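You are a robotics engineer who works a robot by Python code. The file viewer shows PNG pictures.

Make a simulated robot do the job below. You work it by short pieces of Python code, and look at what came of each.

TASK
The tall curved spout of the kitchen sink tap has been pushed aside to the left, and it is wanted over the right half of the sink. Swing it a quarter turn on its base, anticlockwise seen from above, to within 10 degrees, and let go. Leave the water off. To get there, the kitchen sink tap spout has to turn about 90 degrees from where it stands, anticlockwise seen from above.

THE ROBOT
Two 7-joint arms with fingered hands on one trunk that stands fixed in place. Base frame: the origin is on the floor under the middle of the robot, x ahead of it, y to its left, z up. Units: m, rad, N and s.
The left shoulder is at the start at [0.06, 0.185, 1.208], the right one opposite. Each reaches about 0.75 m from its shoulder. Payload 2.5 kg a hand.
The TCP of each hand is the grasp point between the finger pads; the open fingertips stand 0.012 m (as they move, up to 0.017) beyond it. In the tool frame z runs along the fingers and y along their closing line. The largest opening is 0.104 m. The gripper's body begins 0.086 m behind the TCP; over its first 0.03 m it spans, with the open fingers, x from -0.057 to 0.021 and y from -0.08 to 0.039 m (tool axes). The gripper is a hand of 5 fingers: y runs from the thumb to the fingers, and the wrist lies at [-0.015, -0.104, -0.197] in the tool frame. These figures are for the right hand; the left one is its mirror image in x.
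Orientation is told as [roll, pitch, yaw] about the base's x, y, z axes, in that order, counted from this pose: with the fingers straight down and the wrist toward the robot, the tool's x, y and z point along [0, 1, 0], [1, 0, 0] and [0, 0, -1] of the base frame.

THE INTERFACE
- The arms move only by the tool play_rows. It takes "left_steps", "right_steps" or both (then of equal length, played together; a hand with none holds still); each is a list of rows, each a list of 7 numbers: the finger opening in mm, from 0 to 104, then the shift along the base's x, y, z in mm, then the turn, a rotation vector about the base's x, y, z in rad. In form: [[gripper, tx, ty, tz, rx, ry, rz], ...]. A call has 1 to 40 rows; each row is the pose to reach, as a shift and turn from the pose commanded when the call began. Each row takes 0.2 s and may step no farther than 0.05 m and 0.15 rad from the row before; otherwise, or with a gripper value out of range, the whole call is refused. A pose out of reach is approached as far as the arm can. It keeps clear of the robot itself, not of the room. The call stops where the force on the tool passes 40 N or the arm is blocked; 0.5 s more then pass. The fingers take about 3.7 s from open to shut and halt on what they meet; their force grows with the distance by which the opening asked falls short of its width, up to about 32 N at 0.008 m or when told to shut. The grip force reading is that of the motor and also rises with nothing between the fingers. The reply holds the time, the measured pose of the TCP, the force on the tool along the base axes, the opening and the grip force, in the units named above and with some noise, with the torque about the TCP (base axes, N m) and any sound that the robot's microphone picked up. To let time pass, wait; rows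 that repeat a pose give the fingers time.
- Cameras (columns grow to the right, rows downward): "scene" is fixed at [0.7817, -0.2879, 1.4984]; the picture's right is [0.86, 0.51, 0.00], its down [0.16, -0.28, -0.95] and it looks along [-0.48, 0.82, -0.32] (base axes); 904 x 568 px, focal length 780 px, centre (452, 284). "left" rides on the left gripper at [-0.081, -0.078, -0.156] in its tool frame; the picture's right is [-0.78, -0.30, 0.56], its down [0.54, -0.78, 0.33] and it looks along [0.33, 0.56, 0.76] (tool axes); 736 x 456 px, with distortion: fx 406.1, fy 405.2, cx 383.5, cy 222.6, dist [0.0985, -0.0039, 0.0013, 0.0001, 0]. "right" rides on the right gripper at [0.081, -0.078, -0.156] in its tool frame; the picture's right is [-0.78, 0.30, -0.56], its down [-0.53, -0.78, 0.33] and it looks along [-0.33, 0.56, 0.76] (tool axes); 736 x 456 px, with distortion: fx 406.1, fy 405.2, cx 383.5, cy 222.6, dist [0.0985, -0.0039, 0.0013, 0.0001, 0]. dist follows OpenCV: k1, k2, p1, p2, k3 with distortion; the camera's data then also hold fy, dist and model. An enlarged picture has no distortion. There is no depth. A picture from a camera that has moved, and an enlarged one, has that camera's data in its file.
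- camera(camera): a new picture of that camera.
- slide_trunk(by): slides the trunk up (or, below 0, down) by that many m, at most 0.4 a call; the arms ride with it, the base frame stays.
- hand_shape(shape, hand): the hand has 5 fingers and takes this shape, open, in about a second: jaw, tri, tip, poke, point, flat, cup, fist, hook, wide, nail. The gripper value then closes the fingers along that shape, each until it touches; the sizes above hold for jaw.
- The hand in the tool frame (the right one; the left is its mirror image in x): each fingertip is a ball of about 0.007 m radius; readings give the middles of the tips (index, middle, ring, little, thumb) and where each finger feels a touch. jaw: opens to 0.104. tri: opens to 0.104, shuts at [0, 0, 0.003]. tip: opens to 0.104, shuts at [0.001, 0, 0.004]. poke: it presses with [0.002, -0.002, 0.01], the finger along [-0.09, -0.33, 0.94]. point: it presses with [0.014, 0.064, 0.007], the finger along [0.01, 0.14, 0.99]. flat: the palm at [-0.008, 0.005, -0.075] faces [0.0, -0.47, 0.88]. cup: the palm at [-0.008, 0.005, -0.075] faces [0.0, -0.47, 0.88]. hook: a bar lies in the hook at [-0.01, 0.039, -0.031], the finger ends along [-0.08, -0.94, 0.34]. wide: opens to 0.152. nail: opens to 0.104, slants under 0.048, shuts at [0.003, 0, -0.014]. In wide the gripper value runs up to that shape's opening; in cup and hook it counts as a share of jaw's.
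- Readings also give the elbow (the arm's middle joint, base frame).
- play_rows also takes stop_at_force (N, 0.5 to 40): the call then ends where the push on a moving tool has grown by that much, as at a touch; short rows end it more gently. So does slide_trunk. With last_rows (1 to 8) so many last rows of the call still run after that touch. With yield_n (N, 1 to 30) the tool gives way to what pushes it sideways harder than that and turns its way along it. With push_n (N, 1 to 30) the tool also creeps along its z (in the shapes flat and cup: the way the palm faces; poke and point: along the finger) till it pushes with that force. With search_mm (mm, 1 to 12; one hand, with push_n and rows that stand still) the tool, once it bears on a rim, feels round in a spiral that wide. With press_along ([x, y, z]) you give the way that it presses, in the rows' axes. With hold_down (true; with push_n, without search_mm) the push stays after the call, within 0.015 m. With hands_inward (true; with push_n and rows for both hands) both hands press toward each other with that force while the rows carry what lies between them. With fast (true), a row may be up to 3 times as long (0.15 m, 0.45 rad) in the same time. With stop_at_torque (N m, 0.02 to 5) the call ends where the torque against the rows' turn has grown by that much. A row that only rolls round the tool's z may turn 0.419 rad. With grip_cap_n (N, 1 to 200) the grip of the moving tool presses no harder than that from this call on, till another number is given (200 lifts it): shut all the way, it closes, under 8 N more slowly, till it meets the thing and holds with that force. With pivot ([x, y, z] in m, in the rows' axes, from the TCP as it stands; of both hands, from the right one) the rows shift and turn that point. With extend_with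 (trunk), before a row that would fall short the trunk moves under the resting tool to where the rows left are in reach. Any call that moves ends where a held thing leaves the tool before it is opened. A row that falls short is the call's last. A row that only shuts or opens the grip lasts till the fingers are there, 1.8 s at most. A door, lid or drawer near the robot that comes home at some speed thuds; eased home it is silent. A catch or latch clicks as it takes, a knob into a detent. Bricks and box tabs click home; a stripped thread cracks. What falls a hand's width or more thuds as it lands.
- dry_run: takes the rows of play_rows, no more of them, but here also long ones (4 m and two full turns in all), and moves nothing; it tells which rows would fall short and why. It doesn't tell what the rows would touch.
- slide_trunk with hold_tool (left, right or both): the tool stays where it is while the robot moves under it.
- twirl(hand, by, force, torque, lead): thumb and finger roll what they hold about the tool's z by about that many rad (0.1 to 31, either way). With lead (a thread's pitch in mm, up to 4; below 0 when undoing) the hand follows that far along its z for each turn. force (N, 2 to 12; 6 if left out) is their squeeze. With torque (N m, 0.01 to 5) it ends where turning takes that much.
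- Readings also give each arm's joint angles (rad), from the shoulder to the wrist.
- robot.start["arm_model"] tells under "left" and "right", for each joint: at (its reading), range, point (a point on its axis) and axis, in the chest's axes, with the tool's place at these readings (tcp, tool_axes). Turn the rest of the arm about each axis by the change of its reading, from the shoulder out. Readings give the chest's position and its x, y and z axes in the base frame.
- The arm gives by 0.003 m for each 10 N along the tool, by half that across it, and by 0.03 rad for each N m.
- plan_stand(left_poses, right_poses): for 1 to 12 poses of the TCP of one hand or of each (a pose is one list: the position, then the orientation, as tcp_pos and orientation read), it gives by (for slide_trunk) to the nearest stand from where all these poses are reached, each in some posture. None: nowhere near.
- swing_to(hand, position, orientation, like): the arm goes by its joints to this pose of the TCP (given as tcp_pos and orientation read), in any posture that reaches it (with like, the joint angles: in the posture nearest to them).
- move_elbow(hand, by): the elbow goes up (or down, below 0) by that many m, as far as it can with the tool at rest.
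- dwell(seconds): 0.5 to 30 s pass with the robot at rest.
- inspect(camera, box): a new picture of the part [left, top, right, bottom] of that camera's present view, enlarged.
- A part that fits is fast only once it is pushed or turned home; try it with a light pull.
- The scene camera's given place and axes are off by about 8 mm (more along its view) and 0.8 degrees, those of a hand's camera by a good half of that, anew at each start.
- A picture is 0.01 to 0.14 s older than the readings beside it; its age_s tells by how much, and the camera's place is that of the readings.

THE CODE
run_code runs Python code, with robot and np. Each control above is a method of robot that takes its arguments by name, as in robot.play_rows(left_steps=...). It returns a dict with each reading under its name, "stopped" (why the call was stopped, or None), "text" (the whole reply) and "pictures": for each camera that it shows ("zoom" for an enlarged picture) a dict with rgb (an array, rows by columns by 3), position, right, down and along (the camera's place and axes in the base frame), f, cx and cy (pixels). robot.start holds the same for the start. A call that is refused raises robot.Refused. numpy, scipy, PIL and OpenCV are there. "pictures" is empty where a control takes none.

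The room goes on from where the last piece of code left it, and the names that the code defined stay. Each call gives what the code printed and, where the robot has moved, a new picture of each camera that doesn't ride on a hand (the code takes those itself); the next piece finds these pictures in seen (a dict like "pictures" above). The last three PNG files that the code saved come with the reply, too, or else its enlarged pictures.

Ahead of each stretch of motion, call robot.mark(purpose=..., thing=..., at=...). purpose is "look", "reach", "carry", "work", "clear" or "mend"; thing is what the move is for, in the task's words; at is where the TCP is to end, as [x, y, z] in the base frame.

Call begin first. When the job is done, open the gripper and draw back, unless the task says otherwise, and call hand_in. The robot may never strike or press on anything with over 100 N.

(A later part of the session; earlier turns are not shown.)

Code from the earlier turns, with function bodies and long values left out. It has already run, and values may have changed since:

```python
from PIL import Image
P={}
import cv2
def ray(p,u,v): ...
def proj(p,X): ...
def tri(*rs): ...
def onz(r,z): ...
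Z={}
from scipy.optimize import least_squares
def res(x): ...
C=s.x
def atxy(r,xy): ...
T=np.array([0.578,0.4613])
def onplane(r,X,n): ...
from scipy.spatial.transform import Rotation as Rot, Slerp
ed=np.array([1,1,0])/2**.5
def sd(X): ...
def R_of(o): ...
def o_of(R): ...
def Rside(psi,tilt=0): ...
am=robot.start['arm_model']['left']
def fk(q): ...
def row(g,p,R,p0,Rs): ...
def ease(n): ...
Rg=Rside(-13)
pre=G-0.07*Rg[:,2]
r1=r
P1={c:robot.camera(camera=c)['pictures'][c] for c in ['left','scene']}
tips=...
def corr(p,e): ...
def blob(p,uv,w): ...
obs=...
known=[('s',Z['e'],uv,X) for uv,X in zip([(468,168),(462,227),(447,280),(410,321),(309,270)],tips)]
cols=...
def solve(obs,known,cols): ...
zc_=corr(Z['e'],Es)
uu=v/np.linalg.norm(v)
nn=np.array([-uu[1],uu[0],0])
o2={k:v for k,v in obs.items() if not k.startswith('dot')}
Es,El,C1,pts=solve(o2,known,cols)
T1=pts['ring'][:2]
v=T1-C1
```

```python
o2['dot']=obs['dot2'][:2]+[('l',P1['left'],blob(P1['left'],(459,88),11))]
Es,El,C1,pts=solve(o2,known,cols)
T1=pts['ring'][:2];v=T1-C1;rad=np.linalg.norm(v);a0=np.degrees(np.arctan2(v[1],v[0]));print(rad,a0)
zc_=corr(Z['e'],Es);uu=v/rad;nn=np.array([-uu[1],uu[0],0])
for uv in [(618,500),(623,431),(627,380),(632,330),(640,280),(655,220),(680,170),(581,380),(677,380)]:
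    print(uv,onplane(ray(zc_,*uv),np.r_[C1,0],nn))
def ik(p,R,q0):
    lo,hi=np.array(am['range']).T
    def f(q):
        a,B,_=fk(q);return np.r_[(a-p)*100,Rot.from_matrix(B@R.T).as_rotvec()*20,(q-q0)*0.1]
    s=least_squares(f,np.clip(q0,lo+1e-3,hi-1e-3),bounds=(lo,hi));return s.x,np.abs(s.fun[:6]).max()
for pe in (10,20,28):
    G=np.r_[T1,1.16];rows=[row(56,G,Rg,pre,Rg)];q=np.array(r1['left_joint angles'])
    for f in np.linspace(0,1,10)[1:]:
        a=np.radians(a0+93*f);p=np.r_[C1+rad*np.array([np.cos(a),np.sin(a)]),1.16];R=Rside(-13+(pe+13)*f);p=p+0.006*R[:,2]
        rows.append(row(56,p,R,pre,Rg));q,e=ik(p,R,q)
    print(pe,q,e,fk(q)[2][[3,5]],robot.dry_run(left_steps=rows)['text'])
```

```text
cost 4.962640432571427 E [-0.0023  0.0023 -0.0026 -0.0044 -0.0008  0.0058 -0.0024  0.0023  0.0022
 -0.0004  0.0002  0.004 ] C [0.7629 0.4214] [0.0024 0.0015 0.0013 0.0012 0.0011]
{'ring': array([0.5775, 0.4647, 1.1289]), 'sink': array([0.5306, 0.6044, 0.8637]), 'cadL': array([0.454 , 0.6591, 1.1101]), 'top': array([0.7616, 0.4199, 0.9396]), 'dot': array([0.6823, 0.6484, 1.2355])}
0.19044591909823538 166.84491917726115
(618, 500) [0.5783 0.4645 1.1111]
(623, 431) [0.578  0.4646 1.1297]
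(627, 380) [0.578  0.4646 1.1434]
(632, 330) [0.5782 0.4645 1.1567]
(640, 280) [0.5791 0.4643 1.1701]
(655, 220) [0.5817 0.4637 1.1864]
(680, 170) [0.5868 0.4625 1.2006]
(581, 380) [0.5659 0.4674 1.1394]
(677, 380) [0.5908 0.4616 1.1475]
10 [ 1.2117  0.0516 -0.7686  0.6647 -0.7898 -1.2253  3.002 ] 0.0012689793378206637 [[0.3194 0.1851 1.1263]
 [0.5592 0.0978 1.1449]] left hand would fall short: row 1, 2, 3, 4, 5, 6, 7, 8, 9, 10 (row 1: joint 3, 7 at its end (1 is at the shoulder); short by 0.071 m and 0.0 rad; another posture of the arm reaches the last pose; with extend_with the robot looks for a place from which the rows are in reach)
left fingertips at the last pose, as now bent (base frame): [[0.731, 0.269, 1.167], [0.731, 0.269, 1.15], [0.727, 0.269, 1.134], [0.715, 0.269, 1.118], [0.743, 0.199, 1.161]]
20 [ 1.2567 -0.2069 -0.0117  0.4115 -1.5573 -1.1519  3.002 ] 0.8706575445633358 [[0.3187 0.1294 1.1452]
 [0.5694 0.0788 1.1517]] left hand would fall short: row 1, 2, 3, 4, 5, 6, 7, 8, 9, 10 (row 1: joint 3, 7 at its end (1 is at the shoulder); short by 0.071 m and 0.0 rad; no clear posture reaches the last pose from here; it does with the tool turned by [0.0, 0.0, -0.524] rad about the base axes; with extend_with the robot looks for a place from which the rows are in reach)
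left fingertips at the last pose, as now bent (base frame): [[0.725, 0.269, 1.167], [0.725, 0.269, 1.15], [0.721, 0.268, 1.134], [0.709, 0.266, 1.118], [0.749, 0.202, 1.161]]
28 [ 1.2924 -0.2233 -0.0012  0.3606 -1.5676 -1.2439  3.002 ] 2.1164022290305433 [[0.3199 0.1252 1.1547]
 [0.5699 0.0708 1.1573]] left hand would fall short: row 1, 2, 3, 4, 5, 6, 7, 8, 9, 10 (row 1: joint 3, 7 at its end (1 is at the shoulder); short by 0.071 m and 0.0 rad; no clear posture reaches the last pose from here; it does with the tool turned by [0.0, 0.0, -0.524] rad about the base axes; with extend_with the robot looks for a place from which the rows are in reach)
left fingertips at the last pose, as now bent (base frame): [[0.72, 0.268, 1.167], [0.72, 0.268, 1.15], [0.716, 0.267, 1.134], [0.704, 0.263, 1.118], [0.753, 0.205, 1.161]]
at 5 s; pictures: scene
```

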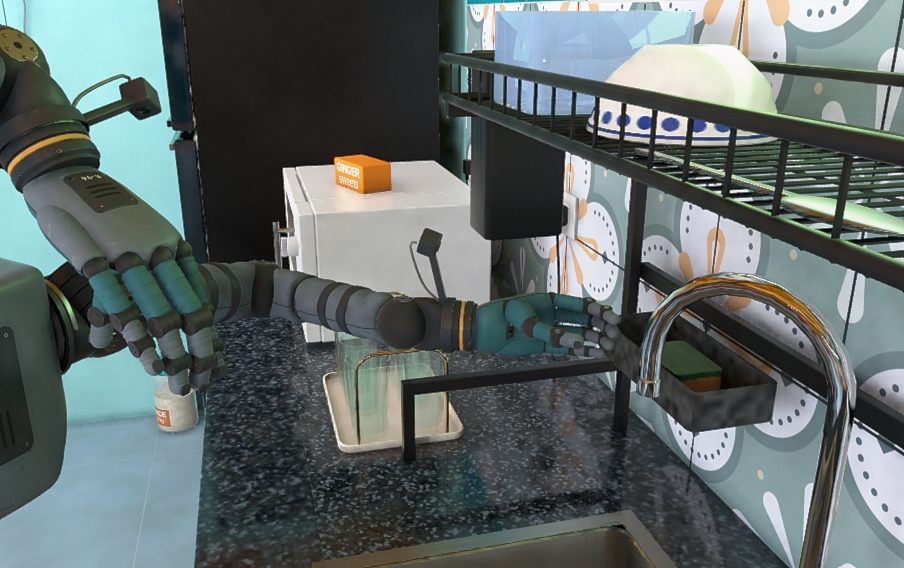

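```python
lo,hi=np.array(am['range']).T
def swivel(pts):
    S,E,W=pts[1],pts[3],pts[5];a=(W-S)/np.linalg.norm(W-S);l=np.cross([0,0,1],a);l/=np.linalg.norm(l);up=np.cross(a,l)
    return np.arctan2((E-S)@up,(E-S)@l)
def iks(p,R,sw,q0):
    def f(q):
        a,B,pt=fk(q);return np.r_[(a-p)*100,Rot.from_matrix(B@R.T).as_rotvec()*20,(swivel(pt)-sw)*10]
    s=least_squares(f,q0);return s.x,np.abs(s.fun).max()
qn=np.array(r1['left_joint angles']);print(np.degrees(swivel(fk(qn)[2])),fk(qn)[0])
np.set_printoptions(precision=2)
def arc(f,ps=-13,pe=8,z=1.16,dep=0.006):
    a=np.radians(a0+90*f);R=Rside(ps+(pe-ps)*f);return np.r_[C1+rad*np.array([np.cos(a),np.sin(a)]),z]+dep*R[:,2],R
for nm,(p,R),qi in [('pre',(pre,Rg),qn),('pre+3',(pre+0.03*Rg[:,2],Rg),qn),('G',arc(0),[1.5,1.3,-1.5,1.5,0,-0.6,3]),('mid',arc(.5),[1.5,0.9,-1.5,1.5,0,-0.6,3]),('end',arc(1),[1.5,0.3,-1.5,0.7,0,-1.2,3])]:
    print(nm)
    for sw in (-75,-60,-45,-30,-15,0,10,20,35):
        q,e=iks(p,R,np.radians(sw),np.array(qi,float));print(sw,q,round(e,3),fk(q)[2][3])
np.set_printoptions(precision=4)
```

```text
-10.820224462501184 [0.5068 0.4751 1.1679]
pre
-75 [ 3.35  2.65 -2.51  1.91  0.45 -0.78  1.51] 0.0 [0.12 0.32 0.98]
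-60 [ 3.21  2.47 -2.6   1.91  0.37 -0.69  1.81] 0.0 [0.09 0.36 1.  ]
-45 [ 3.07  2.29 -2.66  1.91  0.25 -0.62  2.15] 0.0 [0.07 0.39 1.04]
-30 [ 2.91  2.11 -2.69  1.91  0.07 -0.59  2.53] 0.0 [0.05 0.42 1.08]
-15 [ 2.69  1.92 -2.64  1.91 -0.11 -0.59  2.93] 0.0 [0.04 0.44 1.13]
0 [ 2.2   1.75 -2.33  1.91 -0.27 -0.64  3.3 ] 0.0 [0.04 0.45 1.18]
10 [ 1.31  1.69 -1.56  1.91 -0.36 -0.68  3.53] 0.0 [0.05 0.46 1.21]
20 [ 0.44  1.75 -0.8   1.91 -0.42 -0.74  3.74] 0.0 [0.06 0.45 1.25]
35 [-0.04  1.92 -0.5   1.91 -0.48 -0.83  4.02] 0.0 [0.08 0.44 1.29]
pre+3
-75 [ 3.43  2.64 -2.61  1.83  0.36 -0.75  1.56] 0.0 [0.14 0.32 0.99]
-60 [ 3.32  2.46 -2.72  1.83  0.28 -0.68  1.87] 0.0 [0.12 0.36 1.01]
-45 [ 3.22  2.27 -2.81  1.83  0.16 -0.63  2.22] 0.0 [0.09 0.4  1.04]
-30 [ 3.11  2.08 -2.9   1.83  0.02 -0.61  2.58] 0.0 [0.08 0.42 1.08]
-15 [ 3.01  1.88 -2.96  1.83 -0.13 -0.62  2.95] 0.0 [0.07 0.44 1.13]
0 [ 2.83  1.68 -2.96  1.83 -0.26 -0.66  3.3 ] 0.0 [0.07 0.45 1.18]
10 [ 3.45  1.54 -3.69  1.83 -0.32 -0.71  3.51] 0.0 [0.08 0.46 1.21]
20 [ 2.95  1.41 -3.3   1.83 -0.37 -0.75  3.71] 0.0 [0.09 0.45 1.24]
35 [ 2.81  1.21 -3.33  1.83 -0.41 -0.84  3.99] 0.0 [0.11 0.44 1.29]
G
-75 [ 0.42  0.51  0.39  1.67  0.25 -0.67  1.63] 0.0 [0.17 0.32 1.  ]
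-60 [ 0.34  0.68  0.25  1.67  0.17 -0.62  1.95] 0.0 [0.15 0.36 1.02]
-45 [ 0.3   0.87  0.1   1.67  0.05 -0.6   2.3 ] 0.0 [0.13 0.39 1.05]
-30 [ 0.29  1.06 -0.08  1.67 -0.07 -0.6   2.65] 0.0 [0.12 0.42 1.09]
-15 [ 0.39  1.24 -0.35  1.67 -0.18 -0.63  2.99] 0.0 [0.11 0.44 1.13]
0 [ 0.87  1.39 -0.99  1.67 -0.26 -0.67  3.32] 0.0 [0.12 0.45 1.17]
10 [ 1.63  1.41 -1.87  1.67 -0.3  -0.71  3.52] 0.0 [0.12 0.45 1.21]
20 [ 2.16  1.34 -2.52  1.67 -0.33 -0.75  3.7 ] 0.0 [0.13 0.44 1.24]
35 [ 2.41  1.16 -2.93  1.67 -0.35 -0.82  3.97] 0.0 [0.15 0.43 1.28]
mid
-75 [ 0.5   0.26 -0.07  1.83 -0.62 -1.01  2.23] 0.0 [0.21 0.25 0.99]
-60 [ 0.54  0.46 -0.25  1.83 -0.57 -1.13  2.43] 0.0 [0.2  0.3  1.01]
-45 [ 0.62  0.65 -0.46  1.83 -0.49 -1.24  2.63] 0.0 [0.2  0.34 1.04]
-30 [ 0.77  0.81 -0.72  1.83 -0.39 -1.33  2.83] 0.0 [0.21 0.37 1.08]
-15 [ 1.02  0.94 -1.08  1.83 -0.28 -1.4   3.04] 0.0 [0.21 0.39 1.12]
0 [ 1.36  0.99 -1.53  1.83 -0.16 -1.44  3.25] 0.0 [0.22 0.4  1.17]
10 [ 1.6   0.98 -1.85  1.83 -0.07 -1.46  3.39] 0.0 [0.23 0.4  1.21]
20 [ 1.82  0.92 -2.13  1.83  0.01 -1.47  3.53] 0.0 [0.24 0.39 1.24]
35 [ 2.04  0.79 -2.47  1.83  0.14 -1.45  3.74] 0.0 [0.25 0.37 1.28]
end
-75 [ 1.04 -0.03 -0.32  0.86 -1.14 -1.09  2.8 ] 0.0 [0.3  0.17 1.09]
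-60 [ 1.09  0.06 -0.56  0.86 -0.93 -1.19  2.87] 0.0 [0.31 0.19 1.1 ]
-45 [ 1.15  0.14 -0.81  0.86 -0.72 -1.27  2.95] 0.0 [0.31 0.21 1.11]
-30 [ 1.24  0.21 -1.06  0.86 -0.51 -1.33  3.04] 0.0 [0.32 0.22 1.13]
-15 [ 1.34  0.24 -1.33  0.86 -0.29 -1.37  3.15] 0.0 [0.32 0.23 1.15]
0 [ 1.45  0.26 -1.59  0.86 -0.08 -1.4   3.26] 0.0 [0.33 0.23 1.18]
10 [ 1.52  0.25 -1.77  0.86  0.07 -1.4   3.33] 0.0 [0.33 0.23 1.19]
20 [ 1.59  0.23 -1.95  0.86  0.21 -1.38  3.41] 0.0 [0.33 0.23 1.21]
35 [ 1.69  0.18 -2.21  0.86  0.43 -1.35  3.52] 0.0 [0.33 0.22 1.23]
at 5 s; pictures: none, as the robot has not moved
```

```python
u3=np.r_[uu,0];Cc=np.r_[C1,0];ra=rad/2
sp=[np.r_[T1,h] for h in np.linspace(1.11,1.165,8)]+[Cc+u3*(ra+ra*np.cos(t))+[0,0,1.165+ra*np.sin(t)] for t in np.linspace(0,np.pi,30)]
sp=np.array(sp)
ft=np.array(r1['left_fingertips'])
hp=np.vstack([ft,ft[:4]+[0,0.012,-0.025],ft[:4]+[0,0.015,-0.05],ft[4]+[0,-0.012,-0.025],[[-0.081,-0.078,-0.156]]])
def clr(p,R):
    W=p+hp@R.T;a=np.linalg.norm(W[:,None]-sp[None],axis=2).min()-0.011-0.009
    S=np.array([sd(w) for w in W]);b=np.linalg.norm(np.maximum(np.maximum([-0.15,0.785,1.06]-S,S-[0.095,0.89,1.115]),0),axis=1).min()-0.009
    c=np.hypot(np.maximum(0.59-S[:,1],0),np.maximum(1.38-S[:,2],0)).min()-0.02
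    e=np.linalg.norm(np.maximum(np.maximum([-0.40,0.63,1.2]-S,S-[-0.24,0.80,1.4]),0),axis=1).min()-0.02
    return np.array([a,b,c,e])
for adv in (0,0.02,0.035):
  for sw in (-20,-35,-45):
    pt=np.r_[T1,1.16]-(0.07-adv)*Rg[:,2]
    qt,e=iks(pt,Rg,np.radians(sw),np.array([0,1,0.2,1.8,0,-0.6,2.5]))
    tr=[fk(qn+(qt-qn)*f) for f in np.linspace(0,1,21)]
    print(adv,sw,qt,'min clr',np.min([clr(a,b) for a,b,_ in tr],0))
    print(np.array([a for a,b,_ in tr[::4]]).round(3).tolist())
```

```text
0 -20 [-0.3717  1.151   0.4661  1.899  -0.0677 -0.5678  2.806 ] min clr [0.002  0.0485 0.0722 0.1535]
[[0.507, 0.475, 1.168], [0.513, 0.47, 1.222], [0.547, 0.408, 1.244], [0.568, 0.36, 1.232], [0.562, 0.382, 1.2], [0.509, 0.48, 1.16]]
0 -35 [-0.1828  0.9652  0.4613  1.899   0.1293 -0.5748  2.4009] min clr [0.0054 0.0485 0.0663 0.1587]
[[0.507, 0.475, 1.168], [0.522, 0.454, 1.237], [0.56, 0.373, 1.265], [0.58, 0.318, 1.258], [0.572, 0.352, 1.223], [0.509, 0.48, 1.16]]
0 -45 [-0.0808  0.8423  0.4879  1.8991  0.2475 -0.6024  2.1431] min clr [0.0078 0.0485 0.0458 0.1617]
[[0.507, 0.475, 1.168], [0.528, 0.445, 1.247], [0.566, 0.351, 1.281], [0.584, 0.292, 1.279], [0.577, 0.336, 1.243], [0.509, 0.48, 1.16]]
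0.02 -20 [-0.2003  1.1783  0.294   1.8455 -0.0908 -0.5883  2.8286] min clr [-0.0102  0.0386  0.0687  0.1514]
[[0.507, 0.475, 1.168], [0.512, 0.477, 1.221], [0.545, 0.425, 1.246], [0.57, 0.379, 1.236], [0.57, 0.391, 1.205], [0.529, 0.476, 1.16]]
0.02 -35 [-0.0655  0.9852  0.3402  1.8456  0.0814 -0.5875  2.4413] min clr [-0.0036  0.0386  0.0631  0.1568]
[[0.507, 0.475, 1.168], [0.522, 0.461, 1.236], [0.56, 0.388, 1.267], [0.583, 0.333, 1.262], [0.582, 0.359, 1.227], [0.529, 0.476, 1.16]]
0.02 -45 [ 0.0142  0.8586  0.3869  1.8456  0.1893 -0.607   2.1895] min clr [-0.0083  0.0386  0.0425  0.1599]
[[0.507, 0.475, 1.168], [0.527, 0.451, 1.247], [0.567, 0.365, 1.284], [0.589, 0.305, 1.283], [0.587, 0.341, 1.246], [0.529, 0.476, 1.16]]
0.035 -20 [-0.059   1.1904  0.1532  1.8019 -0.106  -0.6001  2.8438] min clr [-0.0157  0.0313  0.0654  0.1494]
[[0.507, 0.475, 1.168], [0.512, 0.482, 1.22], [0.544, 0.436, 1.246], [0.571, 0.392, 1.24], [0.576, 0.398, 1.209], [0.543, 0.473, 1.16]]
0.035 -35 [ 0.0271  0.9947  0.2462  1.8019  0.0493 -0.5942  2.4685] min clr [-0.0125  0.0313  0.0606  0.1556]
[[0.507, 0.475, 1.168], [0.521, 0.466, 1.236], [0.56, 0.398, 1.269], [0.586, 0.344, 1.265], [0.589, 0.364, 1.23], [0.543, 0.473, 1.16]]
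0.035 -45 [ 0.0883  0.8667  0.31    1.802   0.1495 -0.6084  2.2213] min clr [-0.0164  0.0313  0.0396  0.1586]
[[0.507, 0.475, 1.168], [0.527, 0.456, 1.247], [0.568, 0.374, 1.286], [0.592, 0.315, 1.286], [0.594, 0.345, 1.249], [0.543, 0.473, 1.16]]
at 5 s; pictures: none, as the robot has not moved
```

```python
def Rh(psi,tilt,roll):
    R=Rside(psi,0);R=Rot.from_rotvec(R[:,2]*np.radians(roll)).as_matrix()@R
    return Rot.from_rotvec(Rside(psi)[:,1]*np.radians(tilt)).as_matrix()@R
G=arc(0)[0]
def track(poses,q):
    out=[]
    for p,R in poses:
        q,e=ik(p,R,q);out.append(np.r_[q,e])
    return np.array(out)
np.set_printoptions(precision=2)
for tilt,roll in [(10,0),(15,0),(20,0),(25,0),(30,0),(15,10),(20,10),(0,20)]:
    poses=[(pre+(G-pre)*f**1.5,Rh(-13,tilt*min(1,f*1.6),roll*min(1,f*1.6))) for f in ease(14)]
    rows=[row(56,p,R,pre,Rg) for p,R in poses]
    tr=track(poses,qn)
    print(tilt,roll,tr[-1],tr[:,7].max().round(2),robot.dry_run(left_steps=rows)['text'].split('\n')[0])
np.set_printoptions(precision=4)
```

```text
10 0 [ 1.42  1.44 -1.51  1.69  0.09 -0.68  2.99  0.  ] 0.16 left hand would fall short: row 10 (row 10: joint 3, 7 at its end (1 is at the shoulder); short by 0.011 m and 0.0 rad; another posture of the arm reaches the last pose; with extend_with the robot looks for a place from which the rows are in reach)
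15 0 [ 2.27  1.37 -2.42  1.68  0.22 -0.67  3.    0.  ] 0.15 every row is in reach
20 0 [ 2.34  1.35 -2.45  1.67  0.4  -0.69  2.81  0.  ] 0.13 every row is in reach
25 0 [ 2.34  1.33 -2.41  1.65  0.57 -0.73  2.62  0.  ] 0.11 every row is in reach
30 0 [ 2.34  1.3  -2.37  1.61  0.72 -0.78  2.45  0.  ] 0.09 every row is in reach
15 10 [ 2.04  1.42 -2.21  1.68 -0.01 -0.64  3.    0.  ] 0.16 every row is in reach
20 10 [ 2.32  1.37 -2.48  1.67  0.17 -0.64  2.86  0.  ] 0.14 every row is in reach
0 20 [ 0.27  1.08 -0.17  1.58 -0.69 -0.48  2.99  0.  ] 4.0 left hand would fall short: row 2, 3, 4, 5, 6, 7, 8, 9, 10, 11, 12, 13, 14 (row 2: joint 3, 7 at its end (1 is at the shoulder); short by 0.004 m and 0.017 rad; another posture of the arm reaches the last pose; with extend_with the robot looks for a place from which the rows are in reach)
at 5 s; pictures: scene
```

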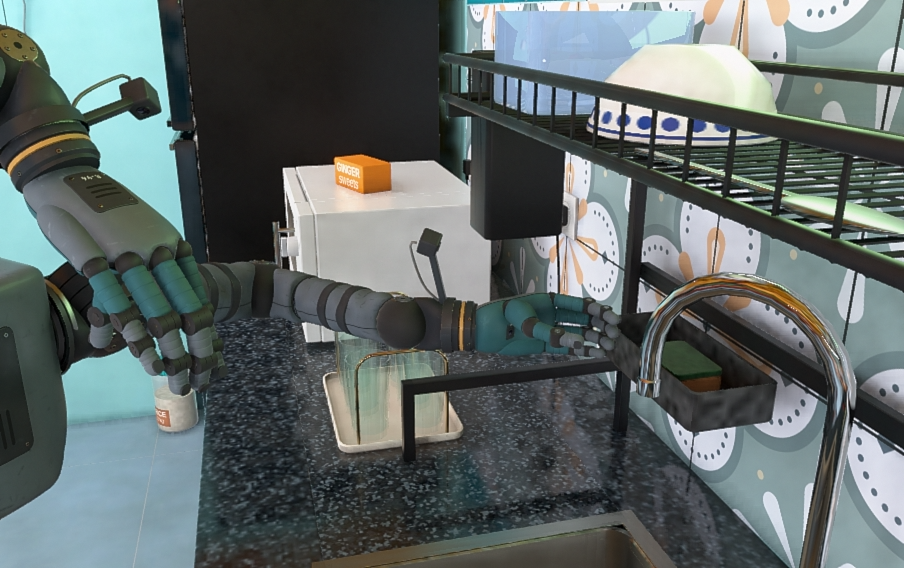

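```python
def arc2(f,tilt,ps=-13,pe=8,z=1.16,dep=0.006):
    a=np.radians(a0+90*f);psi=ps+(pe-ps)*f
    return np.r_[C1+rad*np.array([np.cos(a),np.sin(a)]),z]+dep*Rside(psi)[:,2],Rh(psi,tilt,0)
np.set_printoptions(precision=2)
for tilt,pe in [(15,8),(18,8),(18,4),(18,0),(20,4),(22,4)]:
    poses=[(pre+(G-pre)*f**1.5,Rh(-13,tilt*min(1,f*1.6),0)) for f in ease(12)]
    poses+=[arc2(f,tilt,pe=pe) for f in np.linspace(0,1.05,23)[1:]]
    pE,RE=poses[-1]
    poses+=[(pE-Rside(pe)[:,2]*0.02*k,RE) for k in range(1,6)]
    rows=[row(56,p,R,pre,Rg) for p,R in poses]
    tr=track(poses,qn)
    print(tilt,pe,tr[33],tr[:,7].max().round(2),robot.dry_run(left_steps=rows)['text'].split('\n')[0])
np.set_printoptions(precision=4)
```

```text
15 8 [ 1.55  0.15 -1.57  0.65  0.2  -1.32  2.95  0.  ] 0.13 every row is in reach
18 8 [ 1.59  0.13 -1.65  0.62  0.33 -1.31  2.91  0.  ] 0.12 every row is in reach
18 4 [ 1.61  0.23 -1.67  0.77  0.34 -1.29  2.92  0.  ] 0.12 every row is in reach
18 0 [ 1.62  0.31 -1.7   0.89  0.35 -1.25  2.93  0.  ] 0.12 every row is in reach
20 4 [ 1.64  0.22 -1.73  0.75  0.43 -1.28  2.9   0.  ] 0.11 every row is in reach
22 4 [ 1.67  0.2  -1.8   0.72  0.52 -1.27  2.87  0.  ] 0.1 every row is in reach
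at 5 s; pictures: scene
```

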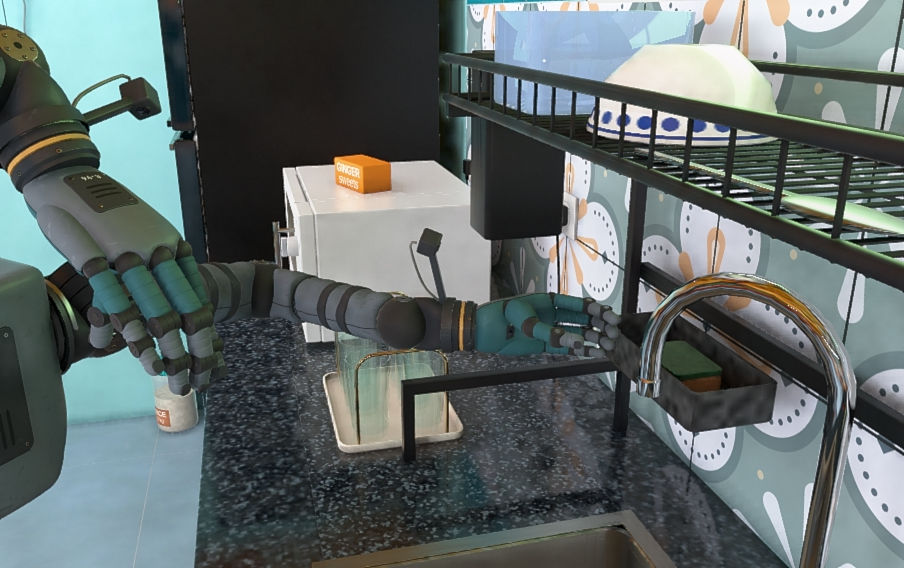

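```python
TILT=18
G,RG=arc2(0,TILT,z=1.162,dep=0.007)
poses=[(pre+(G-pre)*f**1.5,Rh(-13,TILT*min(1,f*1.6),0)) for f in ease(14)]
rows=[row(56,p,R,pre,Rg) for p,R in poses]
t=robot.dry_run(left_steps=rows)['text'];print(t)
if t.startswith('every'):
    robot.mark(purpose='reach',thing='kitchen sink tap spout',at=G.tolist())
    r2=robot.play_rows(left_steps=rows);print(r2['text'],G)
    P2=robot.camera(camera='left')['pictures']['left'];Image.fromarray(P2['rgb']).save('l2.png')
    Z['g']=robot.inspect(camera='scene',box=[540,270,740,420])['pictures']['zoom'];Image.fromarray(Z['g']['rgb']).save('zg.png')
```

```text
every row is in reach
left fingertips at the last pose, as now bent (base frame): [[0.596, 0.495, 1.167], [0.591, 0.496, 1.151], [0.583, 0.499, 1.137], [0.567, 0.504, 1.126], [0.577, 0.426, 1.162]]
t: 9.0
left_tcp_pos: [0.582, 0.4618, 1.1628]
left_orientation: [-1.256, 0.0, 1.344]
left_wrist_force: [-0.4, -0.1, 0.1]
left_moment: [-0.01, 0.0, 0.02]
left_width: 0.0565
left_grasp_force: 0.0
left_shape: jaw
left_fingertips: [[-0.006, 0.0342, 0.0039], [0.0102, 0.0347, 0.0035], [0.0269, 0.0362, -0.0002], [0.0433, 0.0382, -0.0129], [0.0002, -0.0354, 0.0029]]
left_joint angles: [2.049, 1.412, -2.101, 1.705, 0.361, -0.728, 2.766]
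left_elbow: [0.1174, 0.4492, 1.2273]
right_tcp_pos: [0.3189, 0.051, 1.2618]
right_orientation: [-0.003, 0.002, 0.0]
right_wrist_force: [0.5, -1.1, -0.1]
right_moment: [0.0, 0.0, 0.04]
right_width: 0.1037
right_grasp_force: 0.0
right_shape: jaw
right_fingertips: [[0.0062, 0.0576, 0.0029], [-0.0111, 0.0584, 0.0042], [-0.0277, 0.0587, -0.0005], [-0.0429, 0.0564, -0.0199], [0.0005, -0.0597, 0.0021]]
right_joint angles: [2.323, 0.166, -1.271, 1.754, -1.405, 1.862, -1.511]
right_elbow: [0.2558, -0.2094, 1.3952]
left joints allow a turn about the tool's z of: [0.524, -2.094]
trunk travel left (down, up): [-0.763, 0.087]
chest position: [0.0035, 0.0019, 1.2089]
chest axes: [[1.0, 0.0, -0.003], [0.0, 1.0, -0.0023], [0.003, 0.0023, 1.0]] [0.5843 0.4631 1.162 ]
at 9 s; pictures: scene, l2.png, zg.png
```

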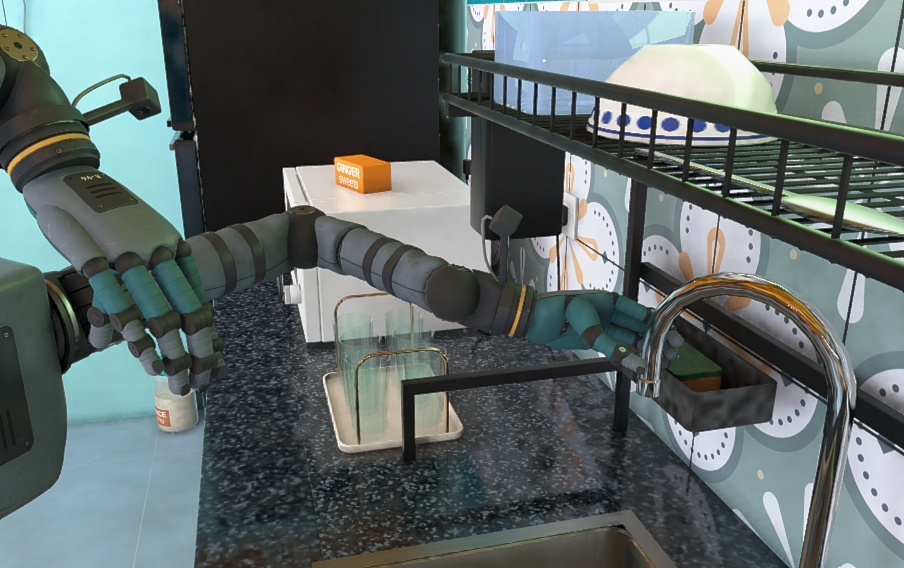

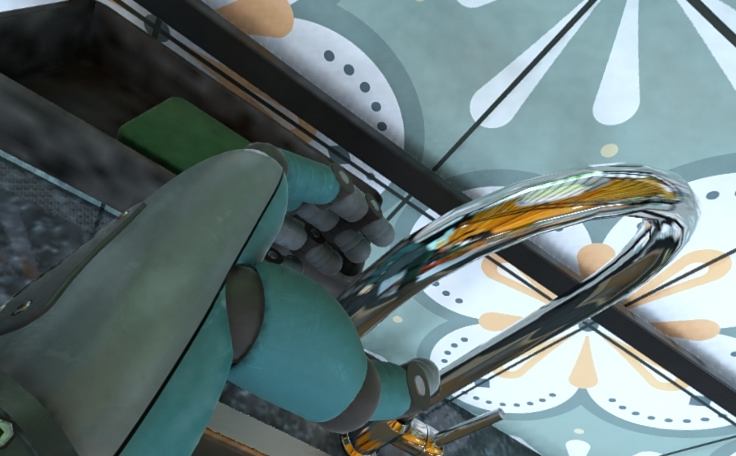

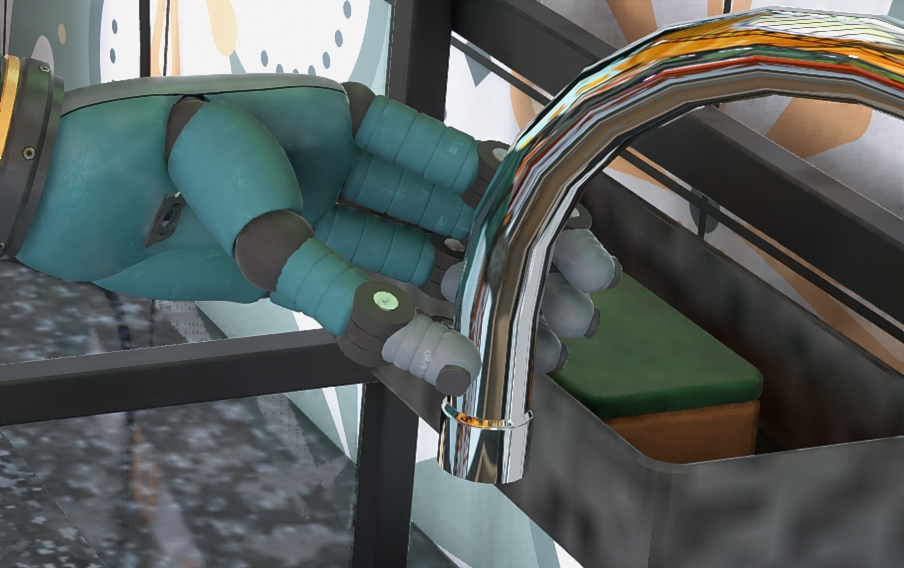

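```python
G2=G+np.array([0.003,0.0005,0])
robot.mark(purpose='reach',thing='kitchen sink tap spout',at=G2.tolist())
r3=robot.play_rows(left_steps=[row(50,G2,RG,G,RG),row(0,G2,RG,G,RG),row(0,G2,RG,G,RG)],grip_cap_n=8)
print(r3['text'])
P3=robot.camera(camera='left')['pictures']['left'];Image.fromarray(P3['rgb']).save('l3.png')
Z['h']=robot.inspect(camera='scene',box=[540,270,740,420])['pictures']['zoom'];Image.fromarray(Z['h']['rgb']).save('zh.png')
```

```text
t: 11.7
left_tcp_pos: [0.5874, 0.4609, 1.1629]
left_orientation: [-1.255, -0.002, 1.343]
left_wrist_force: [1.4, -0.6, -1.3]
left_mean force: [1.83, -0.74, 0.25]
left_moment: [0.04, 0.0, 0.03]
left_width: 0.0107
left_grasp_force: 7.8
left_shape: jaw
left_fingertips: [[-0.0057, 0.0103, 0.0041], [0.0111, 0.0128, 0.004], [0.027, 0.0166, 0.0004], [0.0423, 0.0075, -0.0116], [0.0003, -0.0127, 0.0036]]
left_touch: [[-0.0058, 0.0093, -0.0035], [0.0114, 0.009, 0.0015], -, [0.0409, 0.0046, -0.0071], [0.0, -0.0105, -0.0046]]
left_joint angles: [2.044, 1.4, -2.1, 1.689, 0.361, -0.719, 2.77]
left_elbow: [0.1213, 0.4493, 1.2283]
right_tcp_pos: [0.3193, 0.0507, 1.2618]
right_orientation: [-0.003, 0.002, -0.001]
right_wrist_force: [-0.2, -1.0, 0.7]
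right_mean force: [0.0, -0.32, -0.29]
right_moment: [0.01, 0.0, 0.01]
right_width: 0.1037
right_grasp_force: 0.1
right_shape: jaw
right_fingertips: [[0.0062, 0.0576, 0.0029], [-0.0111, 0.0584, 0.0042], [-0.0277, 0.0587, -0.0005], [-0.0429, 0.0564, -0.0199], [0.0005, -0.0597, 0.0021]]
right_joint angles: [2.323, 0.164, -1.269, 1.756, -1.403, 1.862, -1.51]
right_elbow: [0.2558, -0.2094, 1.3952]
left joints allow a turn about the tool's z of: [0.524, -1.92]
trunk travel left (down, up): [-0.763, 0.087]
chest position: [0.0039, 0.0019, 1.2082]
chest axes: [[1.0, -0.0003, -0.0037], [0.0003, 1.0, -0.0022], [0.0037, 0.0022, 1.0]]
at 12 s; pictures: scene, l3.png, zh.png
```

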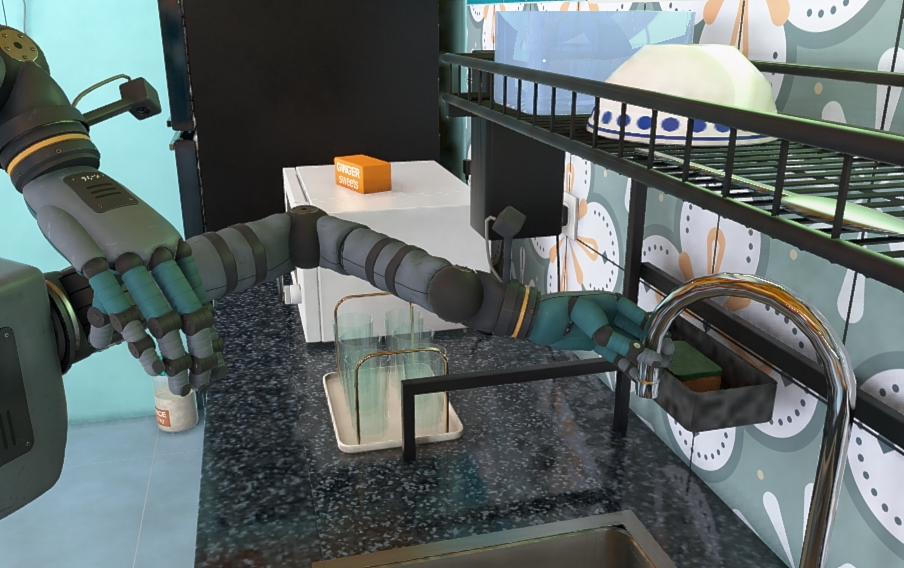

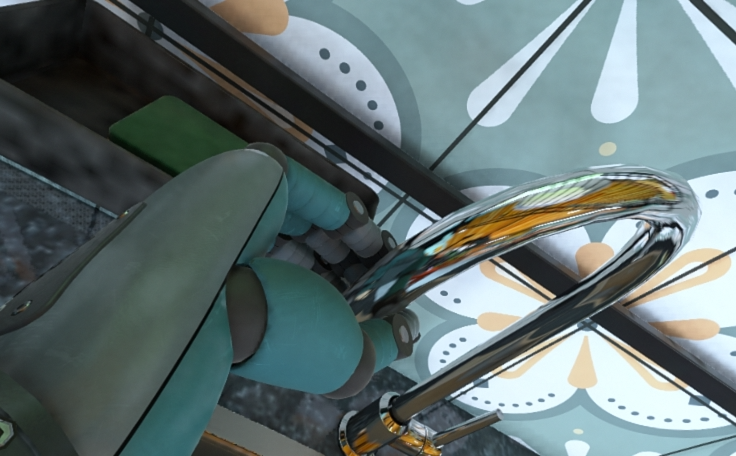

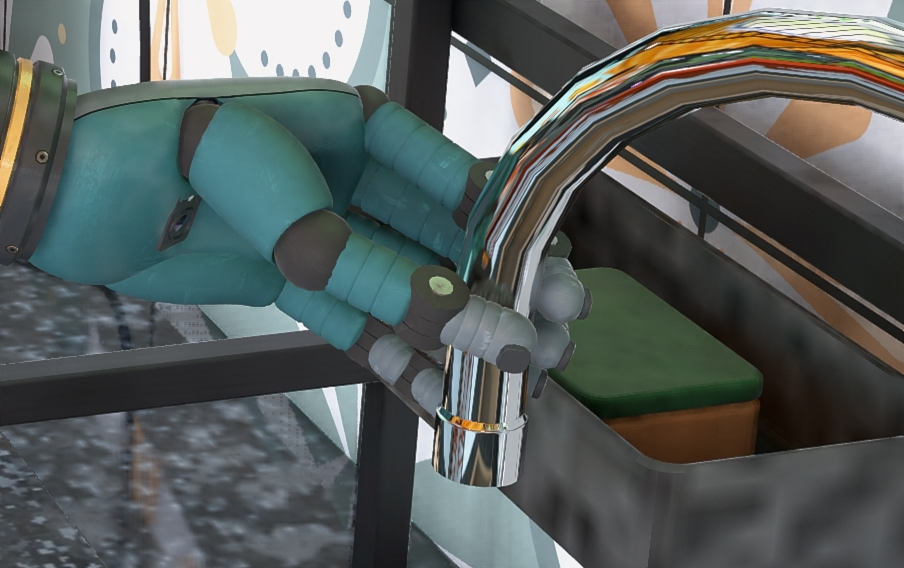

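```python
def arc3(deg):
    return arc2(deg/90,TILT,pe=4,z=1.162,dep=0.0098)
print(arc3(0)[0],G2)
poses=[arc3(45*f) for f in ease(16)]
rows=[row(0,p,R,G2,RG) for p,R in poses]
t=robot.dry_run(left_steps=rows+[row(0,*arc3(d),G2,RG) for d in range(50,96,5)])['text'];print(t)
if t.startswith('every'):
    robot.mark(purpose='work',thing='kitchen sink tap spout',at=poses[-1][0].tolist())
    r4=robot.play_rows(left_steps=rows);print(r4['text'],poses[-1][0]);cur=poses[-1]
    P4=robot.camera(camera='left')['pictures']['left'];Image.fromarray(P4['rgb']).save('l4.png')
    Z['i']=robot.inspect(camera='scene',box=[560,300,904,540])['pictures']['zoom'];Image.fromarray(Z['i']['rgb']).save('zi.png')
```

```text
[0.587  0.4625 1.162 ] [0.5873 0.4636 1.162 ]
every row is in reach
left fingertips at the last pose, as now bent (base frame): [[0.749, 0.243, 1.167], [0.743, 0.245, 1.151], [0.734, 0.249, 1.137], [0.719, 0.238, 1.127], [0.748, 0.22, 1.162]]
t: 15.4
left_tcp_pos: [0.6121, 0.3224, 1.1624]
left_orientation: [-1.256, -0.002, 1.497]
left_wrist_force: [8.2, 5.8, -1.3]
left_moment: [0.06, 0.05, 0.01]
left_width: 0.0119
left_grasp_force: 8.2
left_shape: jaw
left_fingertips: [[-0.0057, 0.0103, 0.0041], [0.0111, 0.0128, 0.004], [0.0273, 0.0181, -0.0005], [0.043, 0.0074, -0.0135], [-0.0004, -0.0122, 0.0023]]
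left_touch: [[-0.0069, 0.0109, -0.0043], [0.0115, 0.0097, 0.0009], [0.026, 0.012, -0.0007], [0.0419, 0.006, -0.0086], [-0.0003, -0.0088, -0.004]]
left_joint angles: [1.646, 1.016, -1.649, 1.85, 0.276, -1.428, 2.937]
left_elbow: [0.2198, 0.4019, 1.2179]
right_tcp_pos: [0.3197, 0.0514, 1.2616]
right_orientation: [-0.004, 0.002, 0.0]
right_wrist_force: [0.4, 1.3, -0.9]
right_moment: [0.01, -0.02, -0.01]
right_width: 0.1037
right_grasp_force: 0.0
right_shape: jaw
right_fingertips: [[0.0062, 0.0576, 0.0029], [-0.0111, 0.0584, 0.0042], [-0.0277, 0.0587, -0.0005], [-0.0429, 0.0564, -0.0199], [0.0005, -0.0597, 0.0021]]
right_joint angles: [2.327, 0.168, -1.265, 1.759, -1.4, 1.866, -1.506]
right_elbow: [0.2534, -0.2103, 1.3996]
left joints allow a turn about the tool's z of: [2.269, -1.745]
trunk travel left (down, up): [-0.763, 0.087]
chest position: [0.0069, 0.0047, 1.209]
chest axes: [[1.0, 0.0001, -0.0056], [-0.0001, 1.0, -0.0032], [0.0056, 0.0032, 1.0]] [0.6109 0.3201 1.162 ]
at 15 s; pictures: scene, l4.png, zi.png
```

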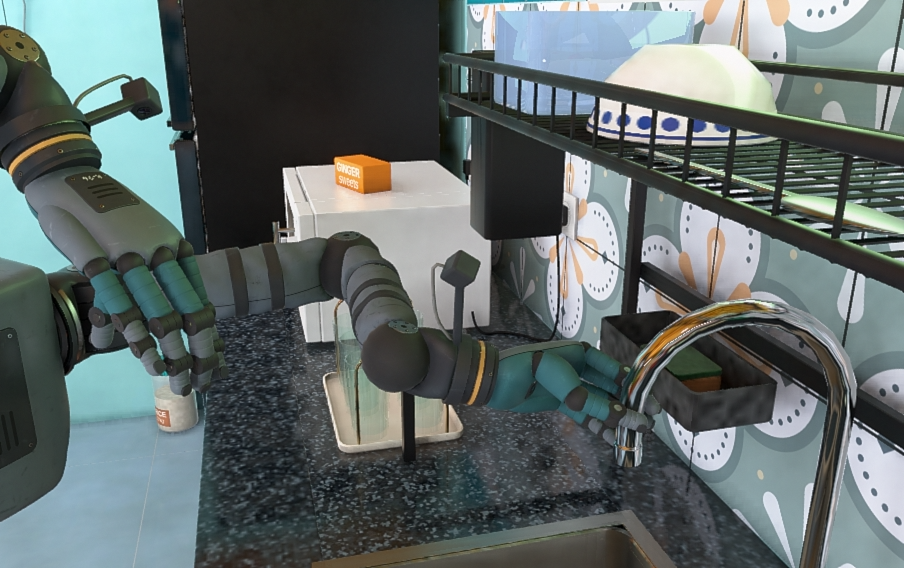

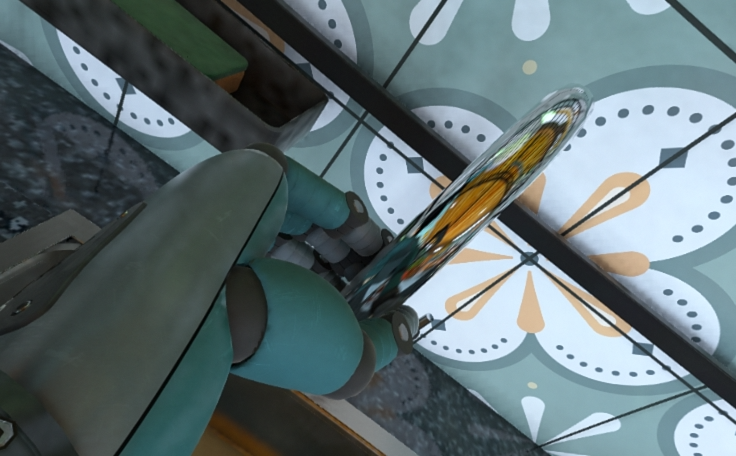

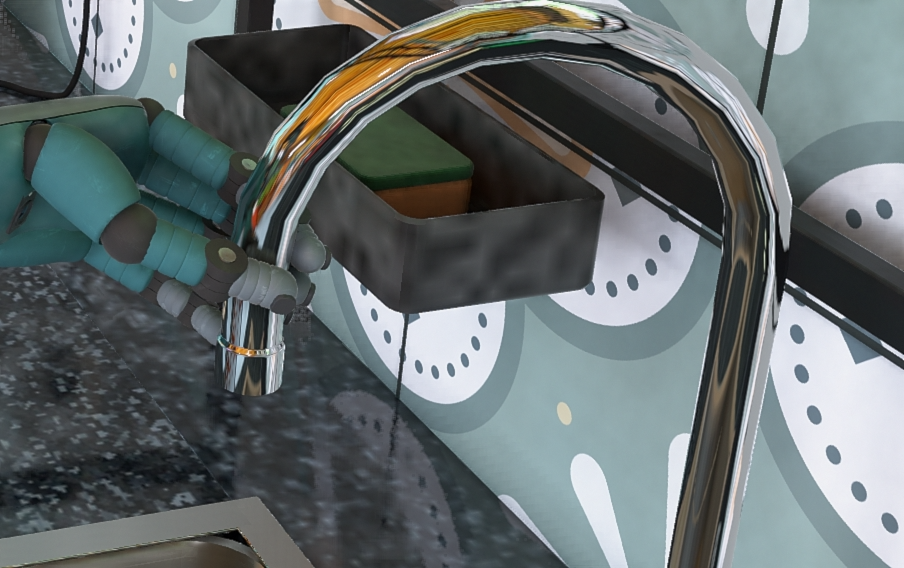

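```python
def ang(z,uv):
    X=onz(ray(corr(z,Es),*uv),pts['ring'][2]+0.0005);v=X[:2]-C1
    return X,np.linalg.norm(v),np.degrees(np.arctan2(v[1],v[0]))%360-a0
print(ang(Z['e'],(623,431)),ang(Z['h'],(482,417)),ang(Z['i'],(251,343)))
def arc4(deg,k=1):
    p,R=arc3(deg);a=np.radians(a0+deg)
    return p-k*(0.0033+0.0017*(deg-45)/45)*np.array([np.cos(a),np.sin(a),0]),R
poses=[arc4(45+45.5*f,min(1,(i+1)/3)) for i,f in enumerate(ease(16))]
rows=[row(0,p,R,*cur) for p,R in poses]
t=robot.dry_run(left_steps=rows)['text'];print(t)
if t.startswith('every'):
    robot.mark(purpose='work',thing='kitchen sink tap spout',at=poses[-1][0].tolist())
    r5=robot.play_rows(left_steps=rows);print(r5['text'],poses[-1][0]);cur=poses[-1]
    P5=robot.camera(camera='left')['pictures']['left'];Image.fromarray(P5['rgb']).save('l5.png')
    Z['j']=robot.inspect(camera='scene',box=[620,380,904,568])['pictures']['zoom'];Image.fromarray(Z['j']['rgb']).save('zj.png')
```

```text
(array([0.5779, 0.4652, 1.1294]), np.float64(0.1901782398642844), np.float64(-0.18703912540763667)) (array([0.5778, 0.4611, 1.1294]), np.float64(0.18929207159223965), np.float64(1.0413219775483356)) (array([0.6023, 0.3221, 1.1294]), np.float64(0.18874421838629882), np.float64(44.87119922072))
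every row is in reach
left fingertips at the last pose, as now bent (base frame): [[0.735, 0.25, 1.167], [0.73, 0.253, 1.151], [0.721, 0.257, 1.137], [0.704, 0.246, 1.126], [0.734, 0.228, 1.163]]
t: 18.9
left_tcp_pos: [0.731, 0.2413, 1.1635]
left_orientation: [-1.248, -0.003, 1.641]
left_wrist_force: [-0.3, 2.4, 0.2]
left_moment: [0.07, 0.2, 0.03]
left_width: 0.0084
left_grasp_force: 8.7
left_shape: jaw
left_fingertips: [[-0.006, 0.0079, 0.0034], [0.0114, 0.0093, 0.0028], [0.0272, 0.0165, -0.0005], [0.0417, 0.0098, -0.0128], [0.0002, -0.0108, 0.0011]]
left_touch: [[-0.0073, 0.0114, -0.0142], [0.0127, 0.005, -0.0011], -, [0.042, 0.0069, -0.0103], [0.0015, -0.0113, -0.0096]]
left_joint angles: [1.454, 0.312, -1.285, 0.949, 0.047, -1.389, 2.752]
left_elbow: [0.3195, 0.2486, 1.1824]
right_tcp_pos: [0.3191, 0.0511, 1.2618]
right_orientation: [-0.003, 0.002, 0.0]
right_wrist_force: [0.2, -0.2, -0.6]
right_moment: [-0.02, 0.0, 0.0]
right_width: 0.1037
right_grasp_force: 0.1
right_shape: jaw
right_fingertips: [[0.0062, 0.0576, 0.0029], [-0.0111, 0.0584, 0.0042], [-0.0277, 0.0587, -0.0005], [-0.0429, 0.0564, -0.0199], [0.0005, -0.0597, 0.0021]]
right_joint angles: [2.328, 0.161, -1.271, 1.751, -1.401, 1.862, -1.51]
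right_elbow: [0.2519, -0.2102, 1.3954]
left joints allow a turn about the tool's z of: [2.793, -1.047]
trunk travel left (down, up): [-0.763, 0.087]
chest position: [0.0044, 0.0011, 1.208]
chest axes: [[1.0, 0.0001, -0.0041], [-0.0001, 1.0, -0.0014], [0.0041, 0.0014, 1.0]] [0.7321 0.2411 1.162 ]
at 19 s; pictures: scene, l5.png, zj.png
```

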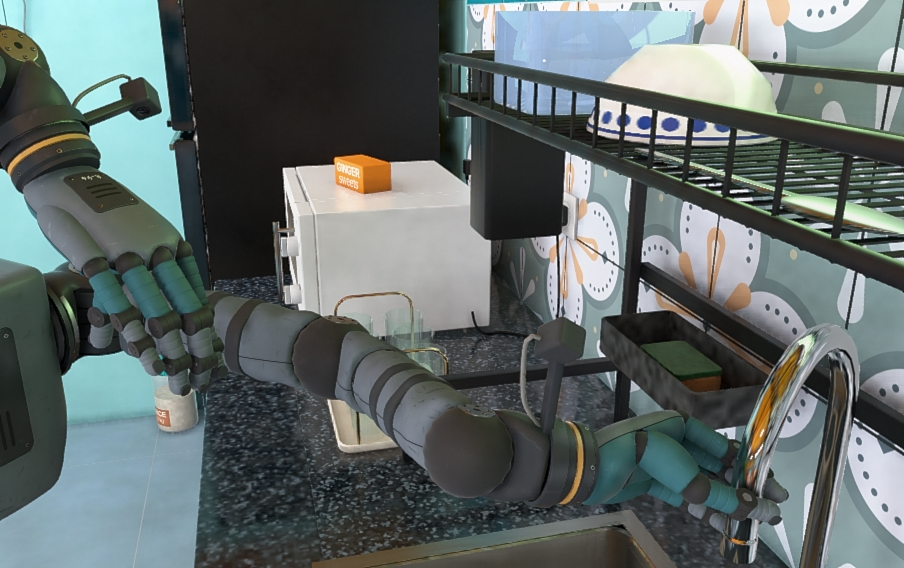

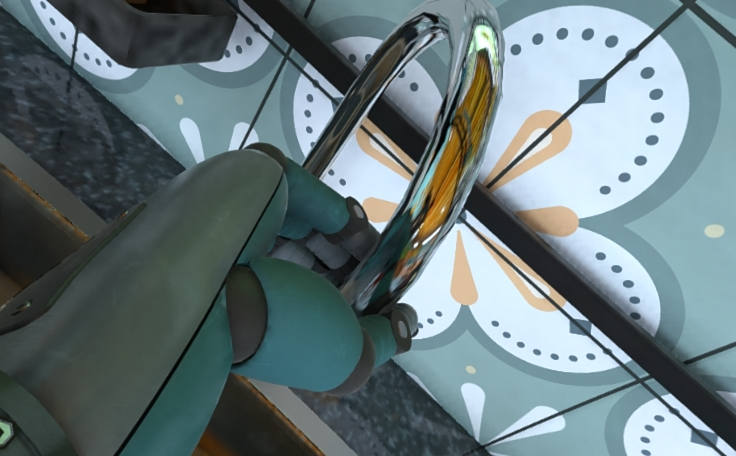

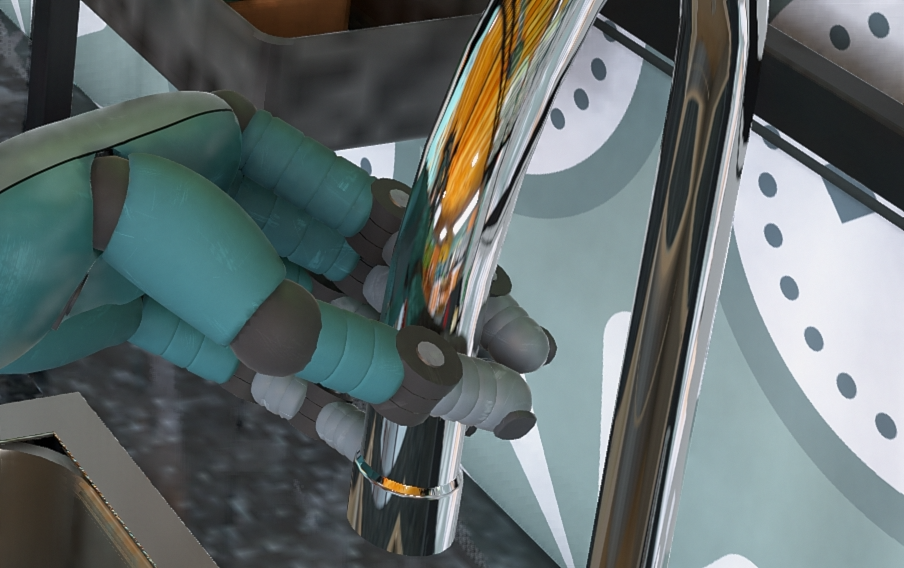

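```python
X,rr_,an=ang(Z['j'],(409,468));print(X,rr_,an,sd(X),'drain',sd(np.array([0.6628,0.2432,0.72])))
pE,RE=cur
dback=-Rside(4)[:,2];dleft=Rside(4)[:,1]
wposes=[(pE+dback*0.11*f+dleft*0.05*f**3+np.array([0,0,0.0]),RE) for f in ease(10)]
rows=[row(62,p,R,*cur) for p,R in wposes]
print(robot.dry_run(left_steps=rows)['text'])
q=np.array(r5['left_joint angles']);rt=np.array(r5['right_tcp_pos'])+np.array(r5['right_fingertips'])@R_of(r5['right_orientation']).T
for p,R in wposes[::3]:
    q,e=ik(p,R,q);pp=fk(q)[2];seg=pp[3]+np.linspace(0,1,20)[:,None]*(pp[5]-pp[3])
    print(p,pp[3],pp[5],np.linalg.norm(seg[:,None]-rt[None],axis=2).min())
```

```text
[0.7164 0.2387 1.1294] 0.18848125286705228 88.86465070823948 [0.3378 0.6753 1.1294] drain [0.2967 0.6406 0.72  ]
every row is in reach
left fingertips at the last pose, as now bent (base frame): [[0.622, 0.29, 1.167], [0.616, 0.291, 1.151], [0.607, 0.298, 1.137], [0.591, 0.29, 1.127], [0.62, 0.271, 1.162]]
[0.729  0.2409 1.162 ] [0.3233 0.2481 1.1814] [0.5448 0.123  1.2086] 0.15297382128100173
[0.6933 0.2406 1.162 ] [0.3118 0.2816 1.1731] [0.5091 0.1227 1.2086] 0.14610550378258172
[0.6443 0.2592 1.162 ] [0.2886 0.3262 1.1665] [0.4601 0.1412 1.2086] 0.1285352008316355
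[0.6188 0.2833 1.162 ] [0.268  0.3547 1.1654] [0.4346 0.1654 1.2086] 0.13251075388359698
at 19 s; pictures: scene
```

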